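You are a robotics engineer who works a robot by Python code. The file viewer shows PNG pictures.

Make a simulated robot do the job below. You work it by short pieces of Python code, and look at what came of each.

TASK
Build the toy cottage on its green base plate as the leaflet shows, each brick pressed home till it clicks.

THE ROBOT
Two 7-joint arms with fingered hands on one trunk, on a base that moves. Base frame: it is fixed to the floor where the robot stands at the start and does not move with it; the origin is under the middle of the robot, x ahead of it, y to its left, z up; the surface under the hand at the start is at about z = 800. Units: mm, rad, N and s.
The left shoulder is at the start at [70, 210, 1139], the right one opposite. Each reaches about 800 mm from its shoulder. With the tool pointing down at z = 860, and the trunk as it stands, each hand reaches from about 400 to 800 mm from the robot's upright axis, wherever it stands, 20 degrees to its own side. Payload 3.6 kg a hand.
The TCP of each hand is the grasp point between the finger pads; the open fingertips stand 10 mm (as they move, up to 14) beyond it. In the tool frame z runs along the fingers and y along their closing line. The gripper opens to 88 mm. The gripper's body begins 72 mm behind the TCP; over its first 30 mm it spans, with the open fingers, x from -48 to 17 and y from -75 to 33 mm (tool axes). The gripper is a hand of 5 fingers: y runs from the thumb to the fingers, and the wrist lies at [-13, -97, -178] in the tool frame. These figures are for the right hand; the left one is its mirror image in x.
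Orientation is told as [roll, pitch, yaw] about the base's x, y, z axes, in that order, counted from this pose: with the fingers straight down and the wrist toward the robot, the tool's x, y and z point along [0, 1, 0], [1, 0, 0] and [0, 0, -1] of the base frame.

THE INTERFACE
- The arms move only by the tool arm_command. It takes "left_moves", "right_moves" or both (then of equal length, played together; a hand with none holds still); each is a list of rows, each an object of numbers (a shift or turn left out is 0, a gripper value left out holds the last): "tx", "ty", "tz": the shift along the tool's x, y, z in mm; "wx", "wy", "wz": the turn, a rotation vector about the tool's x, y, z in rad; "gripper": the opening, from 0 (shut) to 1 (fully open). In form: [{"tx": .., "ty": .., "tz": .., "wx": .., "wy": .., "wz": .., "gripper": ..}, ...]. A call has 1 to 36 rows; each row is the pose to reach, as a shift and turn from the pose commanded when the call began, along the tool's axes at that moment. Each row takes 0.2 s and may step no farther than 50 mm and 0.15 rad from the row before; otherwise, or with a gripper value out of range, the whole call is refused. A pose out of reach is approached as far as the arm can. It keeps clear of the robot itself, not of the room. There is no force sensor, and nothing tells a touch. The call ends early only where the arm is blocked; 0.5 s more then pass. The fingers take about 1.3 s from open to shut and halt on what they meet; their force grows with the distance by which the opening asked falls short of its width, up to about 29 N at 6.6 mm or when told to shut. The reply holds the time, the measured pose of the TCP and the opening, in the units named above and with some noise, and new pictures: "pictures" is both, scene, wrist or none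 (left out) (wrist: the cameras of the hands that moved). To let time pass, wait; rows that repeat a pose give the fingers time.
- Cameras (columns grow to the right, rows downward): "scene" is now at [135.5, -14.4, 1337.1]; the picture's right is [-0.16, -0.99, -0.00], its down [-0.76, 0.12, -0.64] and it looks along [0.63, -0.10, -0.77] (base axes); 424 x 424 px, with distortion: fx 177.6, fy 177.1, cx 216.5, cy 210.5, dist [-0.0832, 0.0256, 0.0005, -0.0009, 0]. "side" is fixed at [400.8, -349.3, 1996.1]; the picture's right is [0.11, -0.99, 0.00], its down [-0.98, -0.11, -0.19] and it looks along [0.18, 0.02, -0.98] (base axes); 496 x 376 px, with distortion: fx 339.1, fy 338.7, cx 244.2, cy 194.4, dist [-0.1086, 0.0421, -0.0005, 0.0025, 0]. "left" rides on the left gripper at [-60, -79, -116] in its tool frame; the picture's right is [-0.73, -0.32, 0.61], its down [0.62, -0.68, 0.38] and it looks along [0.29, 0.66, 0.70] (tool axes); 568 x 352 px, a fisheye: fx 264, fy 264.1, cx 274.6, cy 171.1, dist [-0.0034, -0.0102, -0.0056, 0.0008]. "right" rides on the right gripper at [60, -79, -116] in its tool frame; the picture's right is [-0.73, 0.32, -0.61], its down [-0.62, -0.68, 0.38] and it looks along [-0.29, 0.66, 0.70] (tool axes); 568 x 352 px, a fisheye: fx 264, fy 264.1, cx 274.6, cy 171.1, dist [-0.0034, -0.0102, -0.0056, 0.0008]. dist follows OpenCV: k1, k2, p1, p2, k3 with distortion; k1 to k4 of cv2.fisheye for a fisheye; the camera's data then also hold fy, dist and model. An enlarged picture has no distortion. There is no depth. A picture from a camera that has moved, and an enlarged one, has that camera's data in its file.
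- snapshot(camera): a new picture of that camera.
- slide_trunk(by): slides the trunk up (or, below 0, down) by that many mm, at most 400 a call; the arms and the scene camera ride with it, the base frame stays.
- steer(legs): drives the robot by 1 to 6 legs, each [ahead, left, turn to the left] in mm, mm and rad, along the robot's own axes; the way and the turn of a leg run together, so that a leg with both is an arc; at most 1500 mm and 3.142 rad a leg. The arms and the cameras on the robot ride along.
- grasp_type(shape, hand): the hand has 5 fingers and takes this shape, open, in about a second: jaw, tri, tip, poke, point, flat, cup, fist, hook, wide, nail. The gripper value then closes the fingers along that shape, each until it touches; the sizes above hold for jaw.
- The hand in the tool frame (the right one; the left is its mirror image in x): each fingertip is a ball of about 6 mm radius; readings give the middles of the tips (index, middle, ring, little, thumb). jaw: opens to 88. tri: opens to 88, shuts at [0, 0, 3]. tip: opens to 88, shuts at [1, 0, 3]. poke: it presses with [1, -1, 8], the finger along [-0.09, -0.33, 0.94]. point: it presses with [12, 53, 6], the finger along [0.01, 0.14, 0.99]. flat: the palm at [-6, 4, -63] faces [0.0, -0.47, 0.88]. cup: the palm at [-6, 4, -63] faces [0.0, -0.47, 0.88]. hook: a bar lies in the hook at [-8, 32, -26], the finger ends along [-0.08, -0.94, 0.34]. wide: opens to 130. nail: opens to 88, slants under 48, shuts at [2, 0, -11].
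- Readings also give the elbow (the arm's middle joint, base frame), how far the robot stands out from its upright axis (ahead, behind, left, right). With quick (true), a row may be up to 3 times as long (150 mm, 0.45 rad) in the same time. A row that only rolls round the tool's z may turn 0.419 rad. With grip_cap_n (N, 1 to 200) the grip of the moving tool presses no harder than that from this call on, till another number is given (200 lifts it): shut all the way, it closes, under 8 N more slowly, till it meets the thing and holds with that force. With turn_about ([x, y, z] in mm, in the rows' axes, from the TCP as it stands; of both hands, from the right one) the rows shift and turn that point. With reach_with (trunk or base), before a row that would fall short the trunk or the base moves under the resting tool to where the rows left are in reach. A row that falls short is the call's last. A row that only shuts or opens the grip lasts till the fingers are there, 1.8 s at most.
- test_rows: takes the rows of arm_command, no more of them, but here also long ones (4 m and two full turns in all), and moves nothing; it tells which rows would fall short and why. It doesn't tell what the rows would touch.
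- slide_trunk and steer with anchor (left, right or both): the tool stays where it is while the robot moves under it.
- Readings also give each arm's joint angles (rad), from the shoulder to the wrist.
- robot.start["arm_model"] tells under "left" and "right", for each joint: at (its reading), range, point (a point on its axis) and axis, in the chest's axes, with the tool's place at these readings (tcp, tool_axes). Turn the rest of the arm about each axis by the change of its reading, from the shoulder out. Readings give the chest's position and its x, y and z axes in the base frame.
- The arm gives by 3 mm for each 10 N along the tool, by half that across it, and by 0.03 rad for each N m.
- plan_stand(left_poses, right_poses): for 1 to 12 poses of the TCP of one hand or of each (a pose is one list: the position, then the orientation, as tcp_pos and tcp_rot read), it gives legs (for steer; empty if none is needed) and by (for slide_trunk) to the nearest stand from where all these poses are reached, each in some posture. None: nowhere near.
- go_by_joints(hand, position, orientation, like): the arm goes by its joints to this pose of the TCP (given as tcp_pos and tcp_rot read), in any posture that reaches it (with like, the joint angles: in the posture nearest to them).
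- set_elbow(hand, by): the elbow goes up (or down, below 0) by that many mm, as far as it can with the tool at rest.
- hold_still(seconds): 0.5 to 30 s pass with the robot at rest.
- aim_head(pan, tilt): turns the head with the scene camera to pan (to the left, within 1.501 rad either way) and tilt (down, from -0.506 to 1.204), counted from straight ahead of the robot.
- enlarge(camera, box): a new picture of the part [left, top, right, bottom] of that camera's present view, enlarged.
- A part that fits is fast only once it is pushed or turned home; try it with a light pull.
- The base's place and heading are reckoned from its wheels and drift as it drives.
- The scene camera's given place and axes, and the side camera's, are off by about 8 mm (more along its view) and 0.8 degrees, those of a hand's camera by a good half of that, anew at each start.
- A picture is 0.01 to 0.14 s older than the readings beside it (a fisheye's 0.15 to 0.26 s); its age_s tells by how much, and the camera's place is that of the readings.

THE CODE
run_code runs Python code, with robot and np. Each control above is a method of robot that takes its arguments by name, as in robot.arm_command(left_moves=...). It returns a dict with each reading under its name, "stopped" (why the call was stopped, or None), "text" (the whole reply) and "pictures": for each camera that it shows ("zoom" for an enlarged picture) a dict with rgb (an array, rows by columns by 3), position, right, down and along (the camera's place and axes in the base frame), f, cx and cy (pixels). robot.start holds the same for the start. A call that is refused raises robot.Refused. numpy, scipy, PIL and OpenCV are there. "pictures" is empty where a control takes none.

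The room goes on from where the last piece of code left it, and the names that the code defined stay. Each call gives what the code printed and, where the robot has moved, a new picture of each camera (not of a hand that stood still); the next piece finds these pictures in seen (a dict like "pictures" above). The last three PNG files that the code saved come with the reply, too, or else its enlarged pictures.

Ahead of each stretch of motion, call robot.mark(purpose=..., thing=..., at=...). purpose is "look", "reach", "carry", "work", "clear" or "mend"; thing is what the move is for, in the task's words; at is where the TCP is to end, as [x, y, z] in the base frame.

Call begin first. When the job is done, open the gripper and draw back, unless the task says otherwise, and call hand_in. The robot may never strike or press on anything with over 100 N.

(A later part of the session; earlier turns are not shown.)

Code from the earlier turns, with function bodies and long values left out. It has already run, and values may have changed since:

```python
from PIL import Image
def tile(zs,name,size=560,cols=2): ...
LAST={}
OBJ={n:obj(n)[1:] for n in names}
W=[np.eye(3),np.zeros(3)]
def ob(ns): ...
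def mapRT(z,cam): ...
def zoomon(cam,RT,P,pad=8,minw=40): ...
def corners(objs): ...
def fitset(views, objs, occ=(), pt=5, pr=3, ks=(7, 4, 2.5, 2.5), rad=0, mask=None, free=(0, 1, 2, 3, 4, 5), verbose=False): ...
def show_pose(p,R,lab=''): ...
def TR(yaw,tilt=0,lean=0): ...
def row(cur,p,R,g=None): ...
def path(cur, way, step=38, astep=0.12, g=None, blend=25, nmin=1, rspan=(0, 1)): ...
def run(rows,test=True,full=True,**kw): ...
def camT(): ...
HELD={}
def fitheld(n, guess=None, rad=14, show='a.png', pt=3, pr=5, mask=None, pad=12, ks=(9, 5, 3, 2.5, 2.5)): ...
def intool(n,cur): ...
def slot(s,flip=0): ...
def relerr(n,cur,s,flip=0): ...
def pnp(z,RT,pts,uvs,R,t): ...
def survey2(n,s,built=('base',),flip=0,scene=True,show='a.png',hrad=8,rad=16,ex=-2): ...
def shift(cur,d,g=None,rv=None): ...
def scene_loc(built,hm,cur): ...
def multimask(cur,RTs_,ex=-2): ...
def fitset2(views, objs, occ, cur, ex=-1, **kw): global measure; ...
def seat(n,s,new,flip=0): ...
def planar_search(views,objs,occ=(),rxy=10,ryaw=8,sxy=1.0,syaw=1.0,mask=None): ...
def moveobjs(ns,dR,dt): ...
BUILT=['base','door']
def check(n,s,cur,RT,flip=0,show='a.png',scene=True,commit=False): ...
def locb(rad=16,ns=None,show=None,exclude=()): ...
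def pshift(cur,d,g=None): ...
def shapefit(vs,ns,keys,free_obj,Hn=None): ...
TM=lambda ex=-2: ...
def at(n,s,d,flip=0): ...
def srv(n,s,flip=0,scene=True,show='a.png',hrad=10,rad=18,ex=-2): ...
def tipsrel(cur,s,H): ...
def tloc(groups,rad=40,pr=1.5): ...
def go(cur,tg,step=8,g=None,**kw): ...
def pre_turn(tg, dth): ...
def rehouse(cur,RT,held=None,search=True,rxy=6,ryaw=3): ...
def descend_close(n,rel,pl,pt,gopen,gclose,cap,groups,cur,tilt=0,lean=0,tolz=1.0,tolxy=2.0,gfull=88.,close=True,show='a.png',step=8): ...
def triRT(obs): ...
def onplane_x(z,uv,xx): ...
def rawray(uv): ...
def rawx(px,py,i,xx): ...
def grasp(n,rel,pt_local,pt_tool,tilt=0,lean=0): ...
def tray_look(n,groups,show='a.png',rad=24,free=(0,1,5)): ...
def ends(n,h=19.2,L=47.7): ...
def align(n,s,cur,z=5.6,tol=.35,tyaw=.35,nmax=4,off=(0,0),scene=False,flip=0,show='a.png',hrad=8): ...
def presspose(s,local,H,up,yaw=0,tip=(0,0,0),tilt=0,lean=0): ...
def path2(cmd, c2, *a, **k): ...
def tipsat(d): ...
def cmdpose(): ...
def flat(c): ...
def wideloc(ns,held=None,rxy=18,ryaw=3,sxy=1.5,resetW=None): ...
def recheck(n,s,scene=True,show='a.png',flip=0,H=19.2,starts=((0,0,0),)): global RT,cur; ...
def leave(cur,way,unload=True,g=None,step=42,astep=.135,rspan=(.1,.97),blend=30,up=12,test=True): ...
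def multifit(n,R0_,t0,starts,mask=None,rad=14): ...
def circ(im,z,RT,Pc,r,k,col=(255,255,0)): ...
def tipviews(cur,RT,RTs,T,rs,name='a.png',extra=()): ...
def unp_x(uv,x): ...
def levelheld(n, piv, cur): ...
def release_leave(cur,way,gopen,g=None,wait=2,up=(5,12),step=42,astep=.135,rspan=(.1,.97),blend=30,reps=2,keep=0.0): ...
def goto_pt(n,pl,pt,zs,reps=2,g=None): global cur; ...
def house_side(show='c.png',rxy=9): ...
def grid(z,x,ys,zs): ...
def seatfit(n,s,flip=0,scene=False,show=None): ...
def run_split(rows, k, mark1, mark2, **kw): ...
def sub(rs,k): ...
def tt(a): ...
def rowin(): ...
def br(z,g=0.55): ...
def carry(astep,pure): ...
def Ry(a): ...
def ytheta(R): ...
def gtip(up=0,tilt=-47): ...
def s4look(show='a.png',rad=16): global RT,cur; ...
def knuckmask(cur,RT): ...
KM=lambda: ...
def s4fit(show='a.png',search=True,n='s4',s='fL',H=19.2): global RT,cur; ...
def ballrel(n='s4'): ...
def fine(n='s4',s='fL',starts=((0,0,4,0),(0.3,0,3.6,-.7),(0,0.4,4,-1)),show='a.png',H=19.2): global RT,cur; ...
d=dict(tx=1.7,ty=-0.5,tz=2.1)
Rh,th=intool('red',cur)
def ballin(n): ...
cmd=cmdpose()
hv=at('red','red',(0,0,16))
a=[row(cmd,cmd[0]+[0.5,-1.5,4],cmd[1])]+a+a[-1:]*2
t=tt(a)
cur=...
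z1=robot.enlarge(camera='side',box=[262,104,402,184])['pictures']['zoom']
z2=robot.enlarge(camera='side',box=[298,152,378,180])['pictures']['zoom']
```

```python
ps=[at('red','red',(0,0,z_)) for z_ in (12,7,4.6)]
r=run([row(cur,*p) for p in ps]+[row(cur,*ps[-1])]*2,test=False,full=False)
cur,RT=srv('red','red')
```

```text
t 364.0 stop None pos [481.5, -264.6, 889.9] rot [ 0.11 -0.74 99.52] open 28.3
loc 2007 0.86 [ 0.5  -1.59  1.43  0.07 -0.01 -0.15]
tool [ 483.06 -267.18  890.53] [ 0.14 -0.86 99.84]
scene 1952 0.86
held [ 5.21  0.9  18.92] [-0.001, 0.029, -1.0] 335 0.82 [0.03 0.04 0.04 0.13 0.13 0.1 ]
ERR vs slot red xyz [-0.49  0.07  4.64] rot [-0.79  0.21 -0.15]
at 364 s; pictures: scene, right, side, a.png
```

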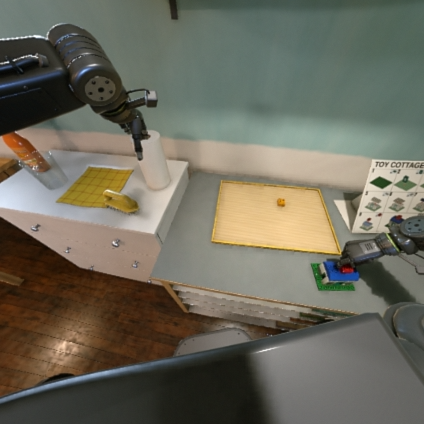

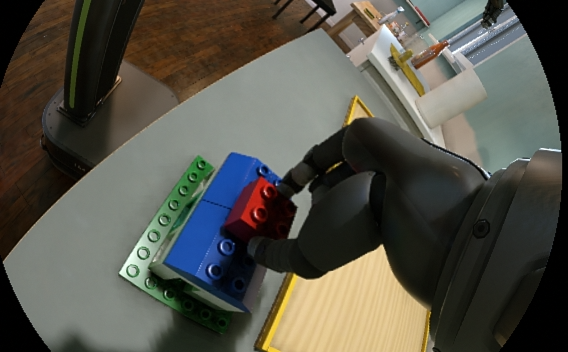

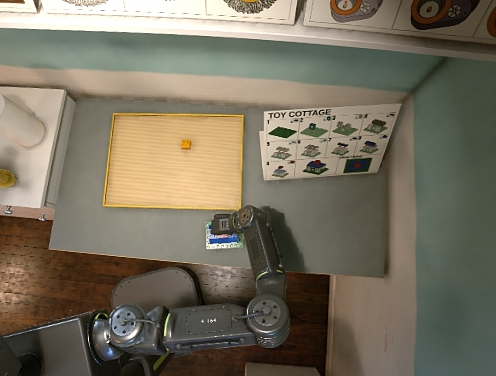

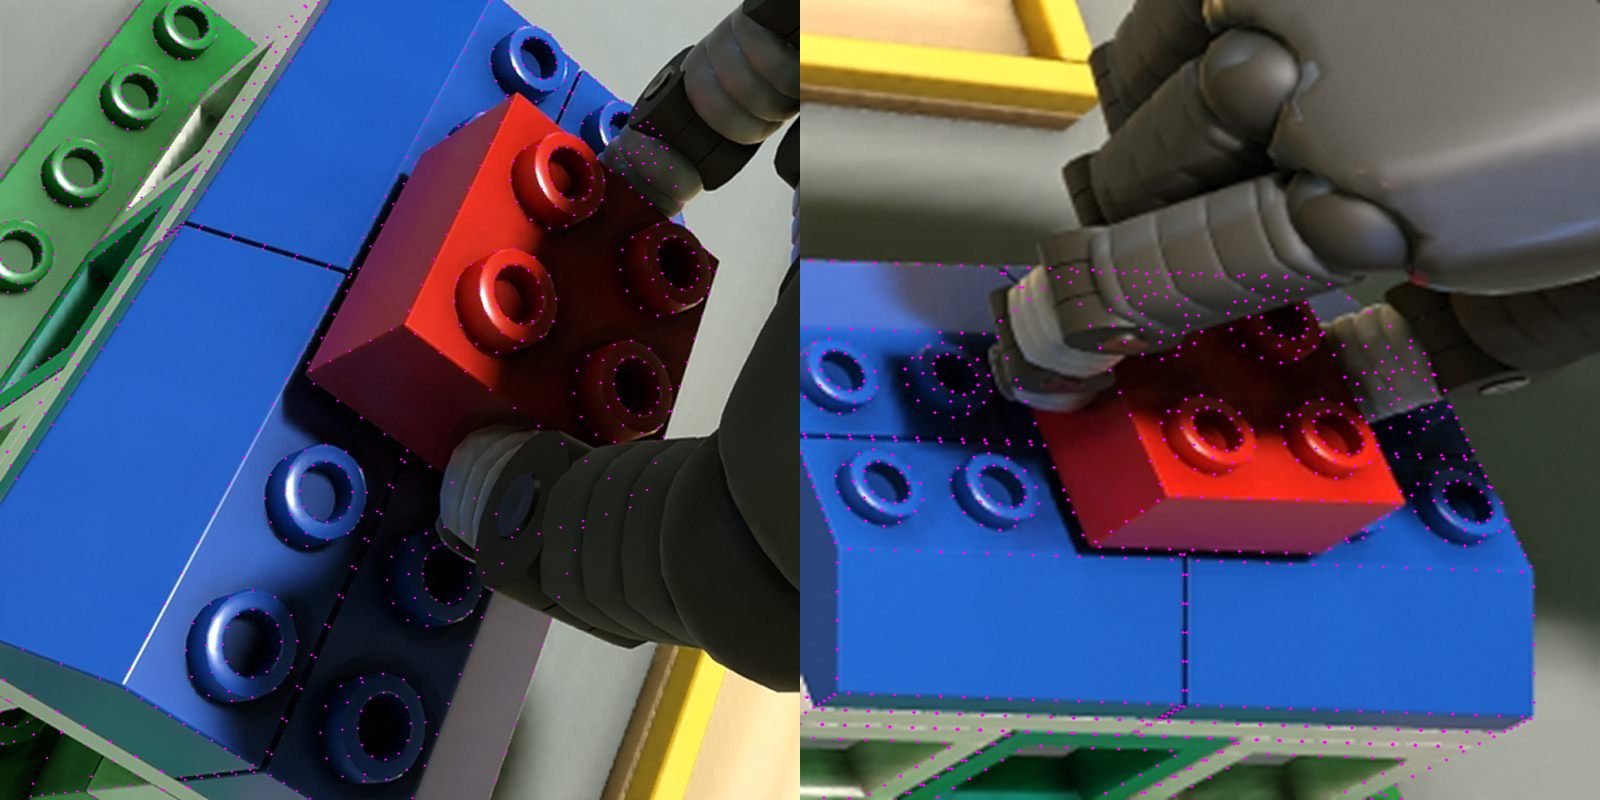

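```python
robot.mark(purpose='work',thing='red brick',at=(W[0].T@(at('red','red',(0,0,0))[0]-W[1])).tolist())
r=run([pshift(cur,(0.5,0,-0.8))]+[pshift(cur,(0.6,0,-2.2))]*3,test=False,full=False)
cur,RT=srv('red','red')
```

```text
t 364.9 stop None pos [482.3, -264.9, 887.6] rot [ 0.11 -0.74 99.52] open 28.8
loc 2042 0.86 [-0.49 -0.08 -0.93 -0.13  0.02  0.02]
tool [ 483.87 -267.04  888.82] [ 0.13 -0.84 99.91]
scene 2008 0.84
held [ 5.48  0.84 18.45] [-0.026, 0.025, -0.999] 337 0.84 [0.03 0.04 0.04 0.13 0.12 0.09]
ERR vs slot red xyz [ 0.06 -0.01  3.4 ] rot [-0.6   1.63 -0.12]
at 365 s; pictures: scene, side, a.png
```

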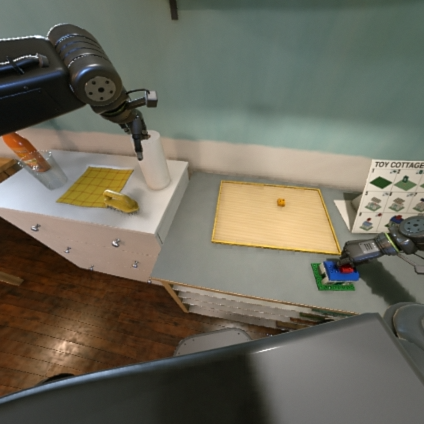

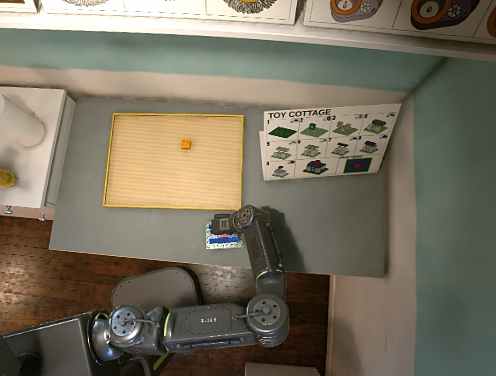

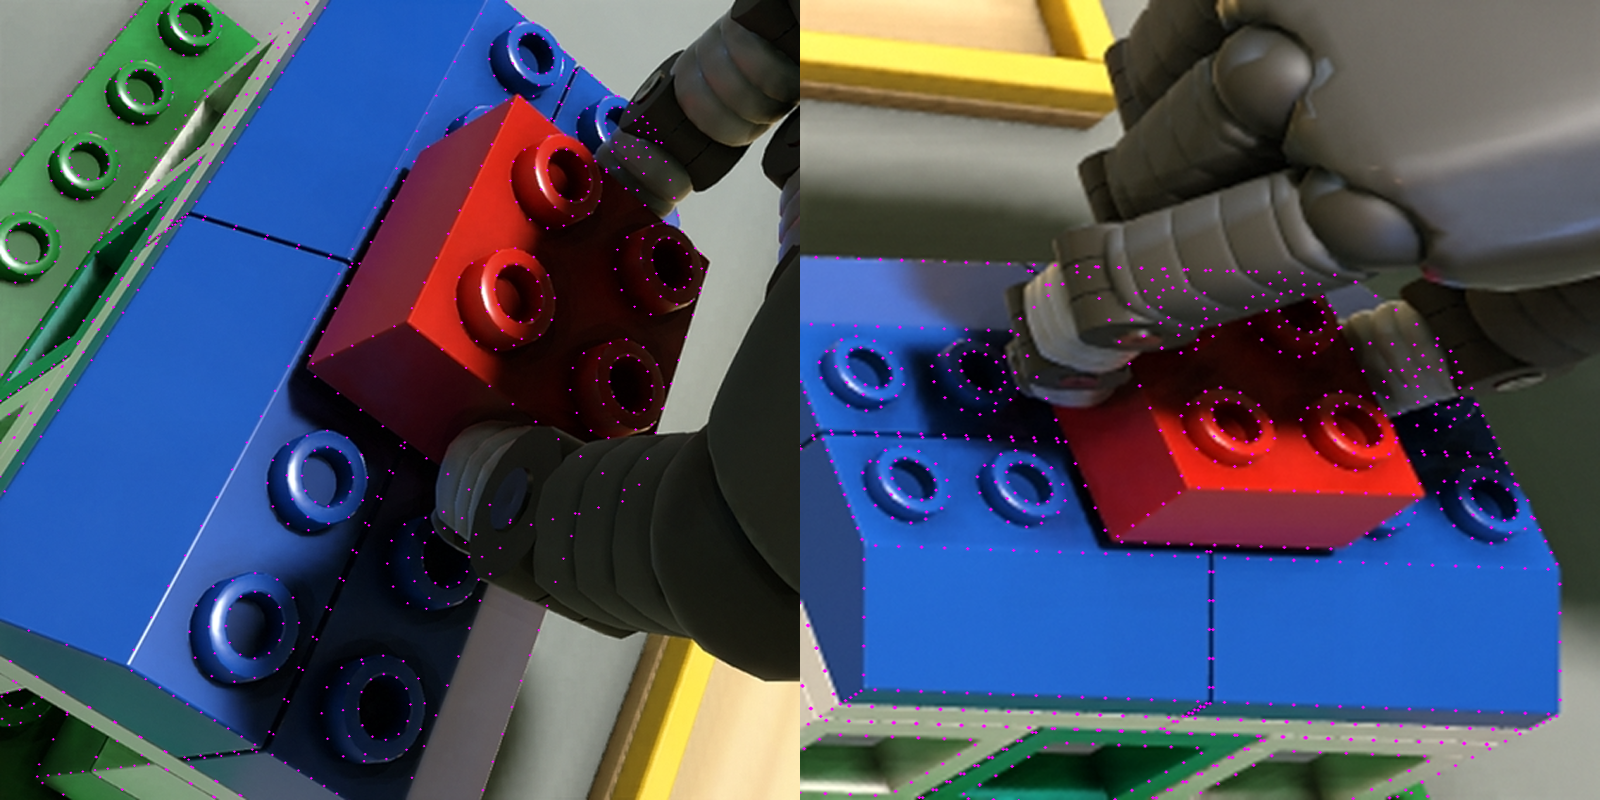

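```python
rows=[pshift(cur,(0,0,0),0.0)]+[pshift(cur,(-0.15*d,0,-d),0.0) for d in (2.2,4.4,6.6,8.8,11)]
rows+=rows[-1:]*2
r=run(rows,test=False,full=True,grip_cap_n=22)
cur,RT=srv('red','red'); ballin('red')
```

```text
t 366.7 stop None pos [481.1, -265.1, 883.8] rot [-0.17 -0.8  99.41] open 25.1
 tips [[0.4, 18.9, 2.9], [-6.6, -2.5, -48.6], [-20.2, -3.7, -55.3], [-30.7, -5.5, -59.5], [-0.9, -18.7, 2.4]] 
 q [1.117, 1.85, -1.728, 1.808, 2.353, -1.004, -1.862] elbow [274.6, -410.5, 1227.4] base [65.3, 61.4, 0.381] chest [67.3, 59.5, 1206.7]
loc 2031 0.88 [ 0.1   2.06  0.52 -0.06 -0.02  0.07]
tool [ 482.42 -267.25  884.59] [-0.21 -0.92 99.79]
scene 2000 0.87
held [ 4.14  0.84 17.62] [-0.002, 0.014, -1.0] 337 0.83 [0.03 0.04 0.04 0.13 0.12 0.1 ]
ERR vs slot red xyz [ 0.05  0.05 -0.02] rot [ 0.11 -0.09  0.11]
balls in brick [[3.7, 17.8, 12.0], [4.4, -19.8, 12.0]]
at 367 s; pictures: scene, right, side, a.png
```

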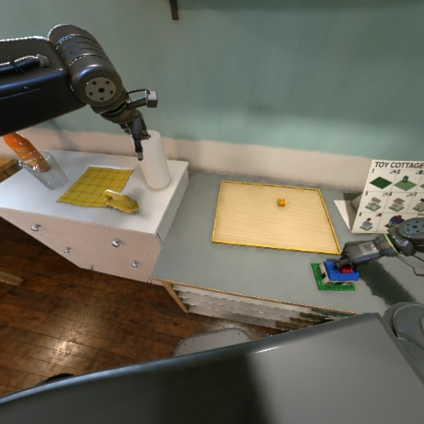

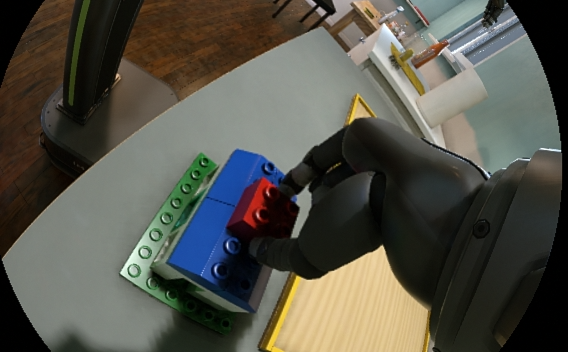

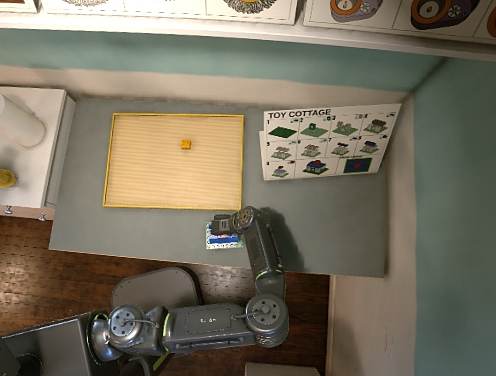

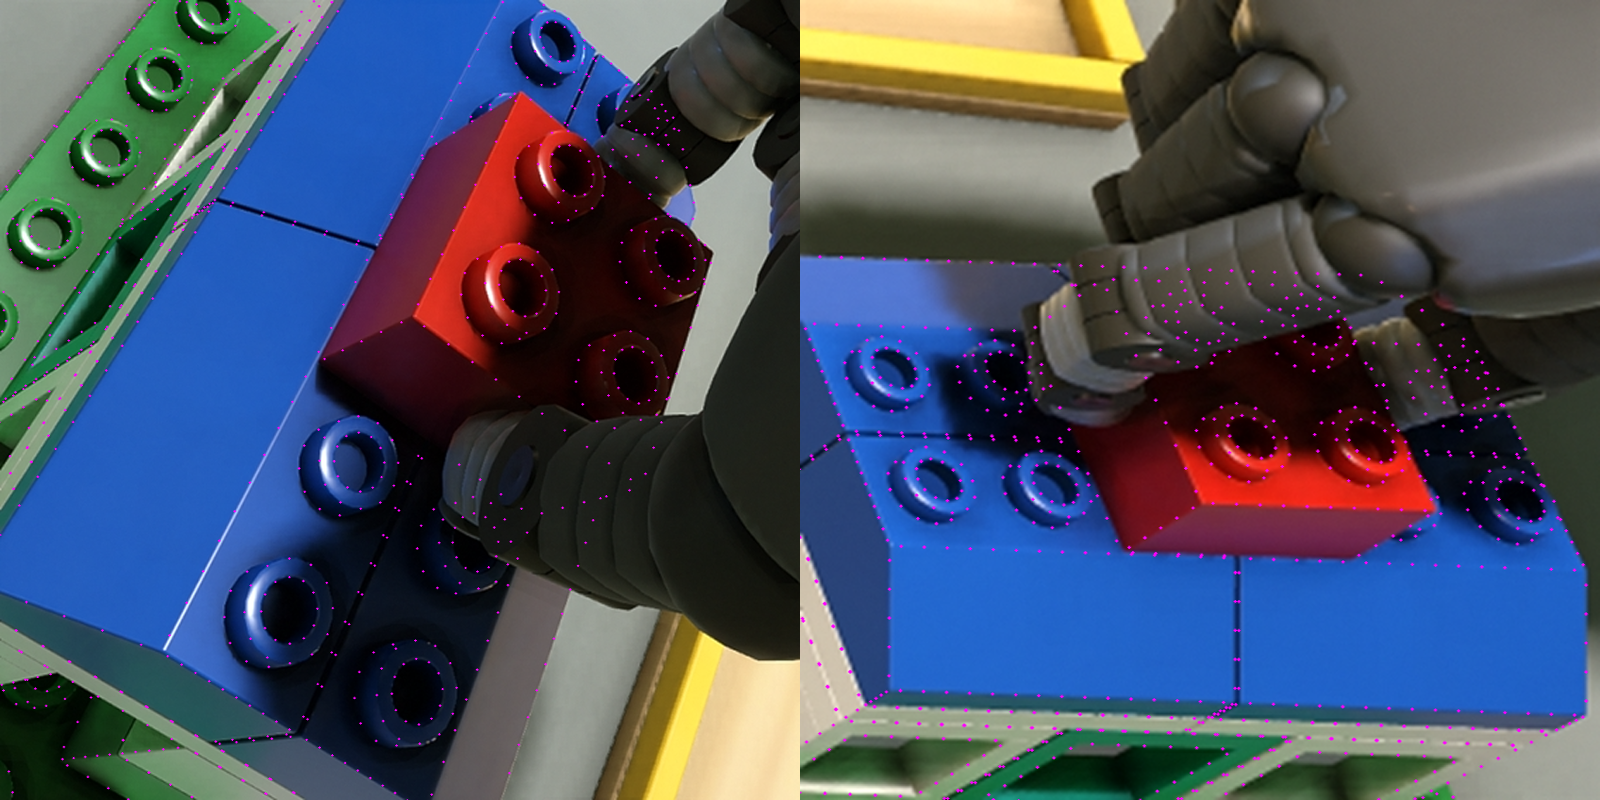

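```python
OBJ['red']=slot('red'); BUILT.append('red')
end=(cur[0]+np.array([-15,-105,125.]),TR(92))
robot.mark(purpose='clear',thing='toy cottage',at=(W[0].T@(end[0]-W[1])).tolist())
rows=release_leave(cur,[cur[0]+[0,-5,65],end],37/88,g=(37/88,1.0,.25,.7),up=(6,15),keep=0.5,step=36)
t=tt(rows); print(t)
if t.startswith('every'): r=run(rows,test=False,grip_cap_n=200)
```

```text
cmd [ 481.39 -268.83  876.23] [  0.09  -1.37 100.07]
14 every row is in reach
right fingertips at the last pose, as now bent (base frame): [[465.0, -349.0, 1007.0], [473.0, -369.0, 1059.0], [487.0, -371.0, 1065.0], [497.0, -372.0, 1070.0], [467.0, -387.0, 1008.0]]
every row is in reac
t 369.7 stop None pos [465.0, -369.6, 1010.2] rot [ 0.    0.06 91.67] open 85.8
 tips [[0.1, 48.8, 2.6], [-7.1, -2.8, -40.2], [-21.0, -5.8, -47.2], [-29.9, -7.1, -52.6], [-0.1, -51.1, 1.1]] 
 q [1.037, 2.121, -1.424, 1.667, 2.475, -1.375, -1.871] elbow [203.1, -412.5, 1279.0] base [65.2, 61.5, 0.381] chest [68.6, 57.2, 1204.3]
at 370 s; pictures: scene, right, side
```

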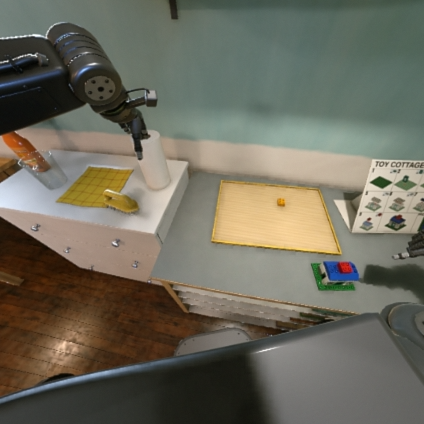

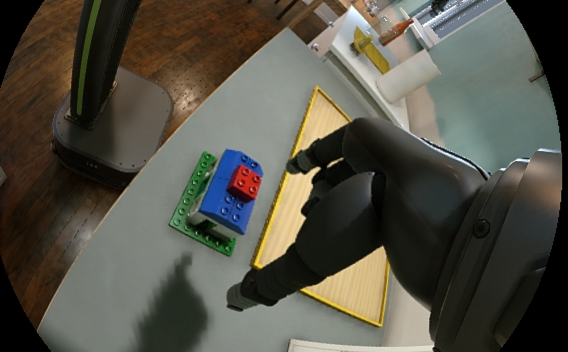

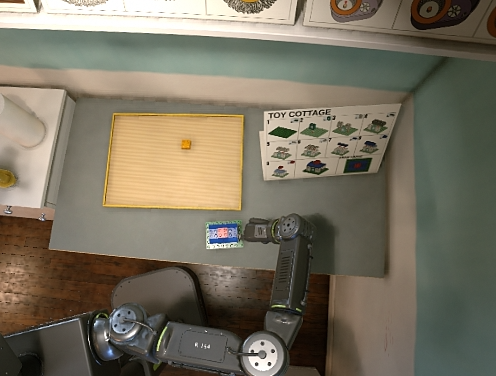

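```python
zz,RT=wideloc(BUILT,None,rxy=8,ryaw=1,sxy=1); cur,RT=locb()
zh=zoomon('right',RT,corners(ob(BUILT)),pad=4)
RTs,zc,info=scene_loc(BUILT,[],cur); zc=zoomon('scene',RTs,corners(ob(BUILT)),pad=1)
names={'door':'door','win1':'winR','win2':'winL','grey':'grey','white':'white','plA':'plL','plB':'plR','s1':'bR','s2':'bL','s3':'fR','s4':'fL','red':'red'}
for n,s in names.items():
    oth=[m for m in BUILT if m!=n]
    dR,dt,info=fitset([(zh,RT),(zc,RTs)],ob([n]),ob(oth),2,1,ks=(4,2.5,2.5),free=(2,)); print(n,'dz',info.get('v',[0]*3)[2],info['n'],info.get('inl'))
keep={k:OBJ[k] for k in BUILT}; house_side(show=None,rxy=6); print('moved from start',np.linalg.norm(OBJ['base'][1][:2]-[457.8,-275.2]))
z0=robot.snapshot(camera='side')['pictures']['side']; zs_=zoomon('side',mapRT(z0,'side'),corners(ob(BUILT)),pad=4)
tile([zh,zc],'a.png',950); Image.fromarray(zs_['rgb']).resize((992,750),Image.LANCZOS).save('b.png')
```

```text
search (np.float64(-1.0), np.float64(-3.0), np.float64(-1.0))
tool [ 470.39 -371.97 1010.14] [ 0.14 -0.08 92.98]
loc {'n': 1660, 'inl': 0.91, 'v': array([-0.35, -0.42,  0.49,  0.22,  0.31,  0.94]), 'sd': array([0.02, 0.06, 0.11, 0.04, 0.03, 0.03])}
tool [ 468.1  -370.8  1010.02] [-0.16  0.15 92.04]
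door dz -0.19 108 0.95
win1 dz -0.42 120 0.87
win2 dz -0.03 145 0.92
grey dz 0.48 79 0.96
white dz 0.66 67 0.99
plA dz 0.72 106 0.93
plB dz 0.27 108 0.85
s1 dz -0.01 204 0.93
s2 dz -0.1 206 0.85
s3 dz 0.03 273 0.85
s4 dz -0.01 277 0.87
red dz -0.09 354 0.91
side (np.float64(-2.0), np.float64(-1.0), np.float64(-1.0)) house [ 476.19 -267.95  796.99] 9.58
moved from start 19.767007063536308
at 370 s; pictures: a.png, b.png
```

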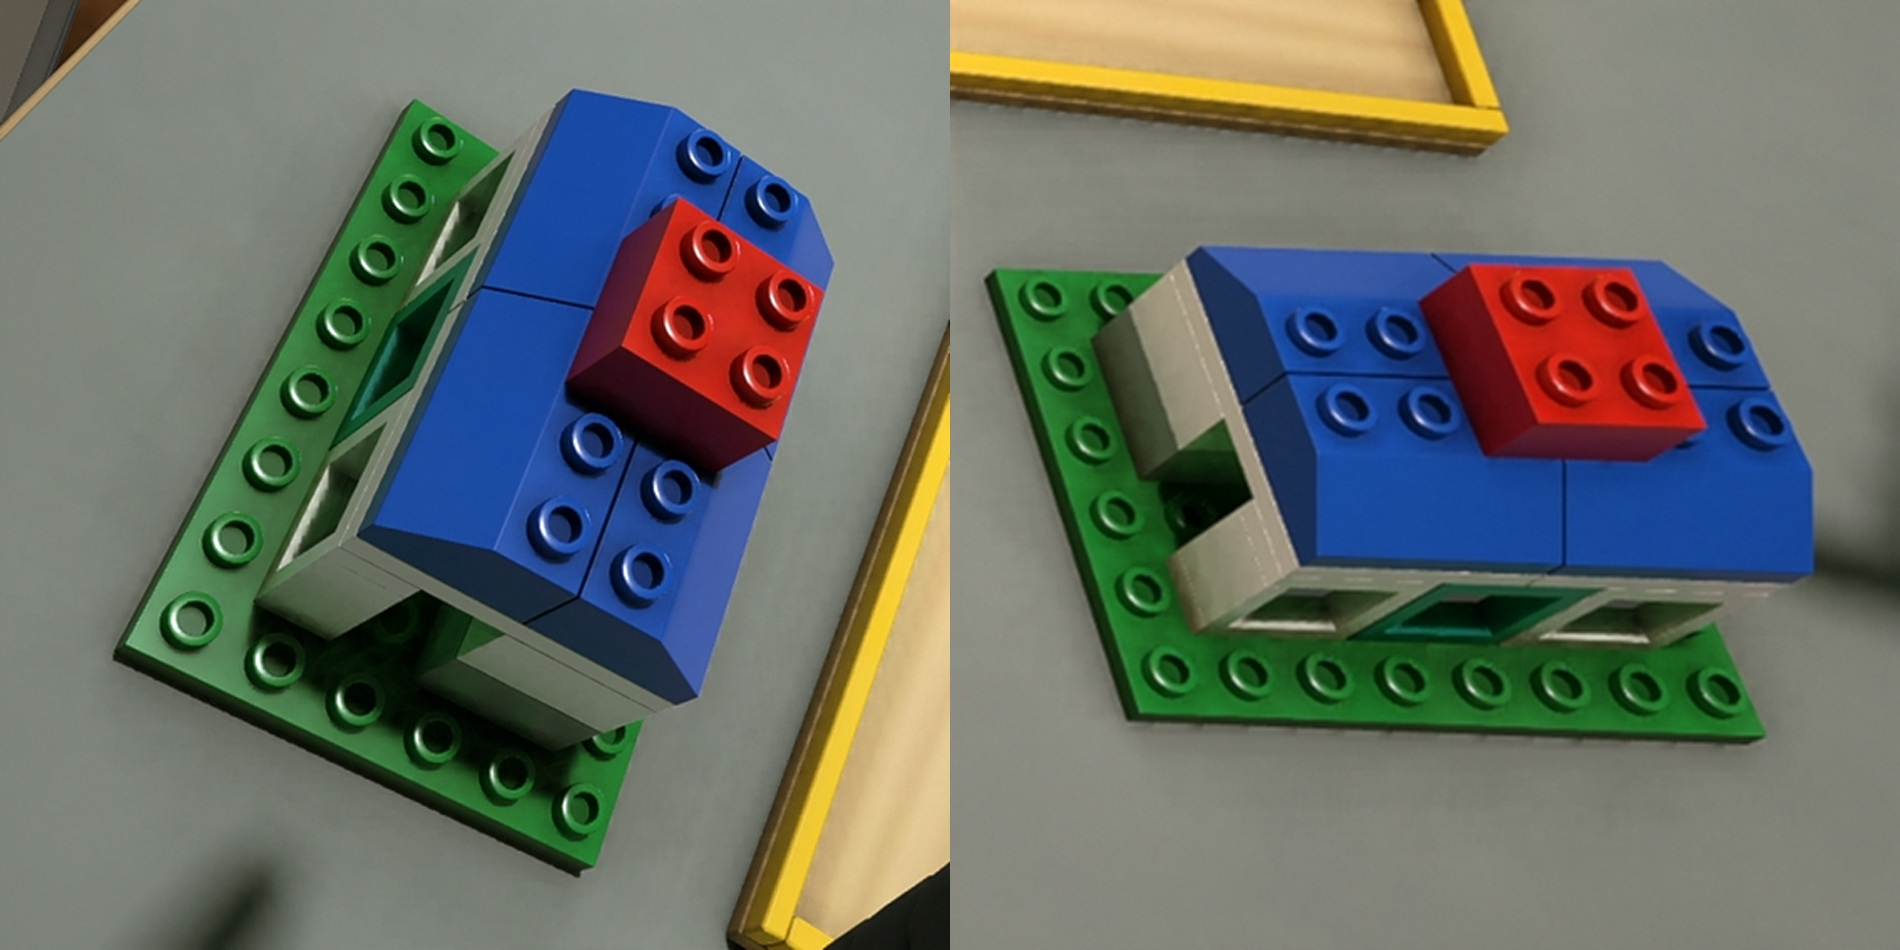

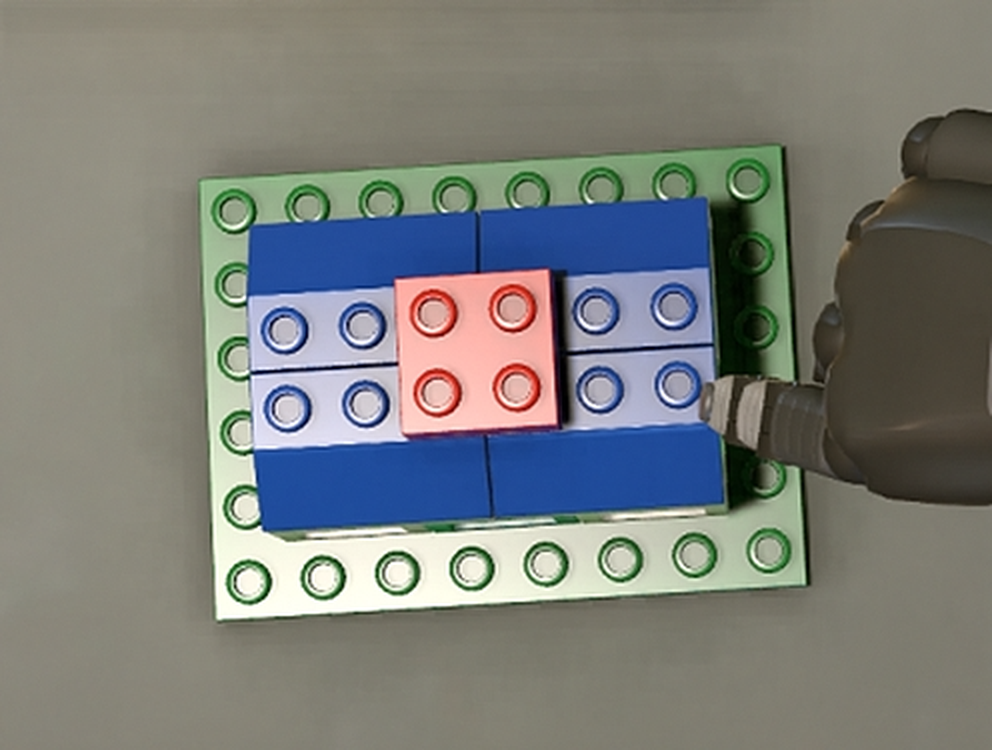

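Request:
hand_in()

```text
Handed in.
```

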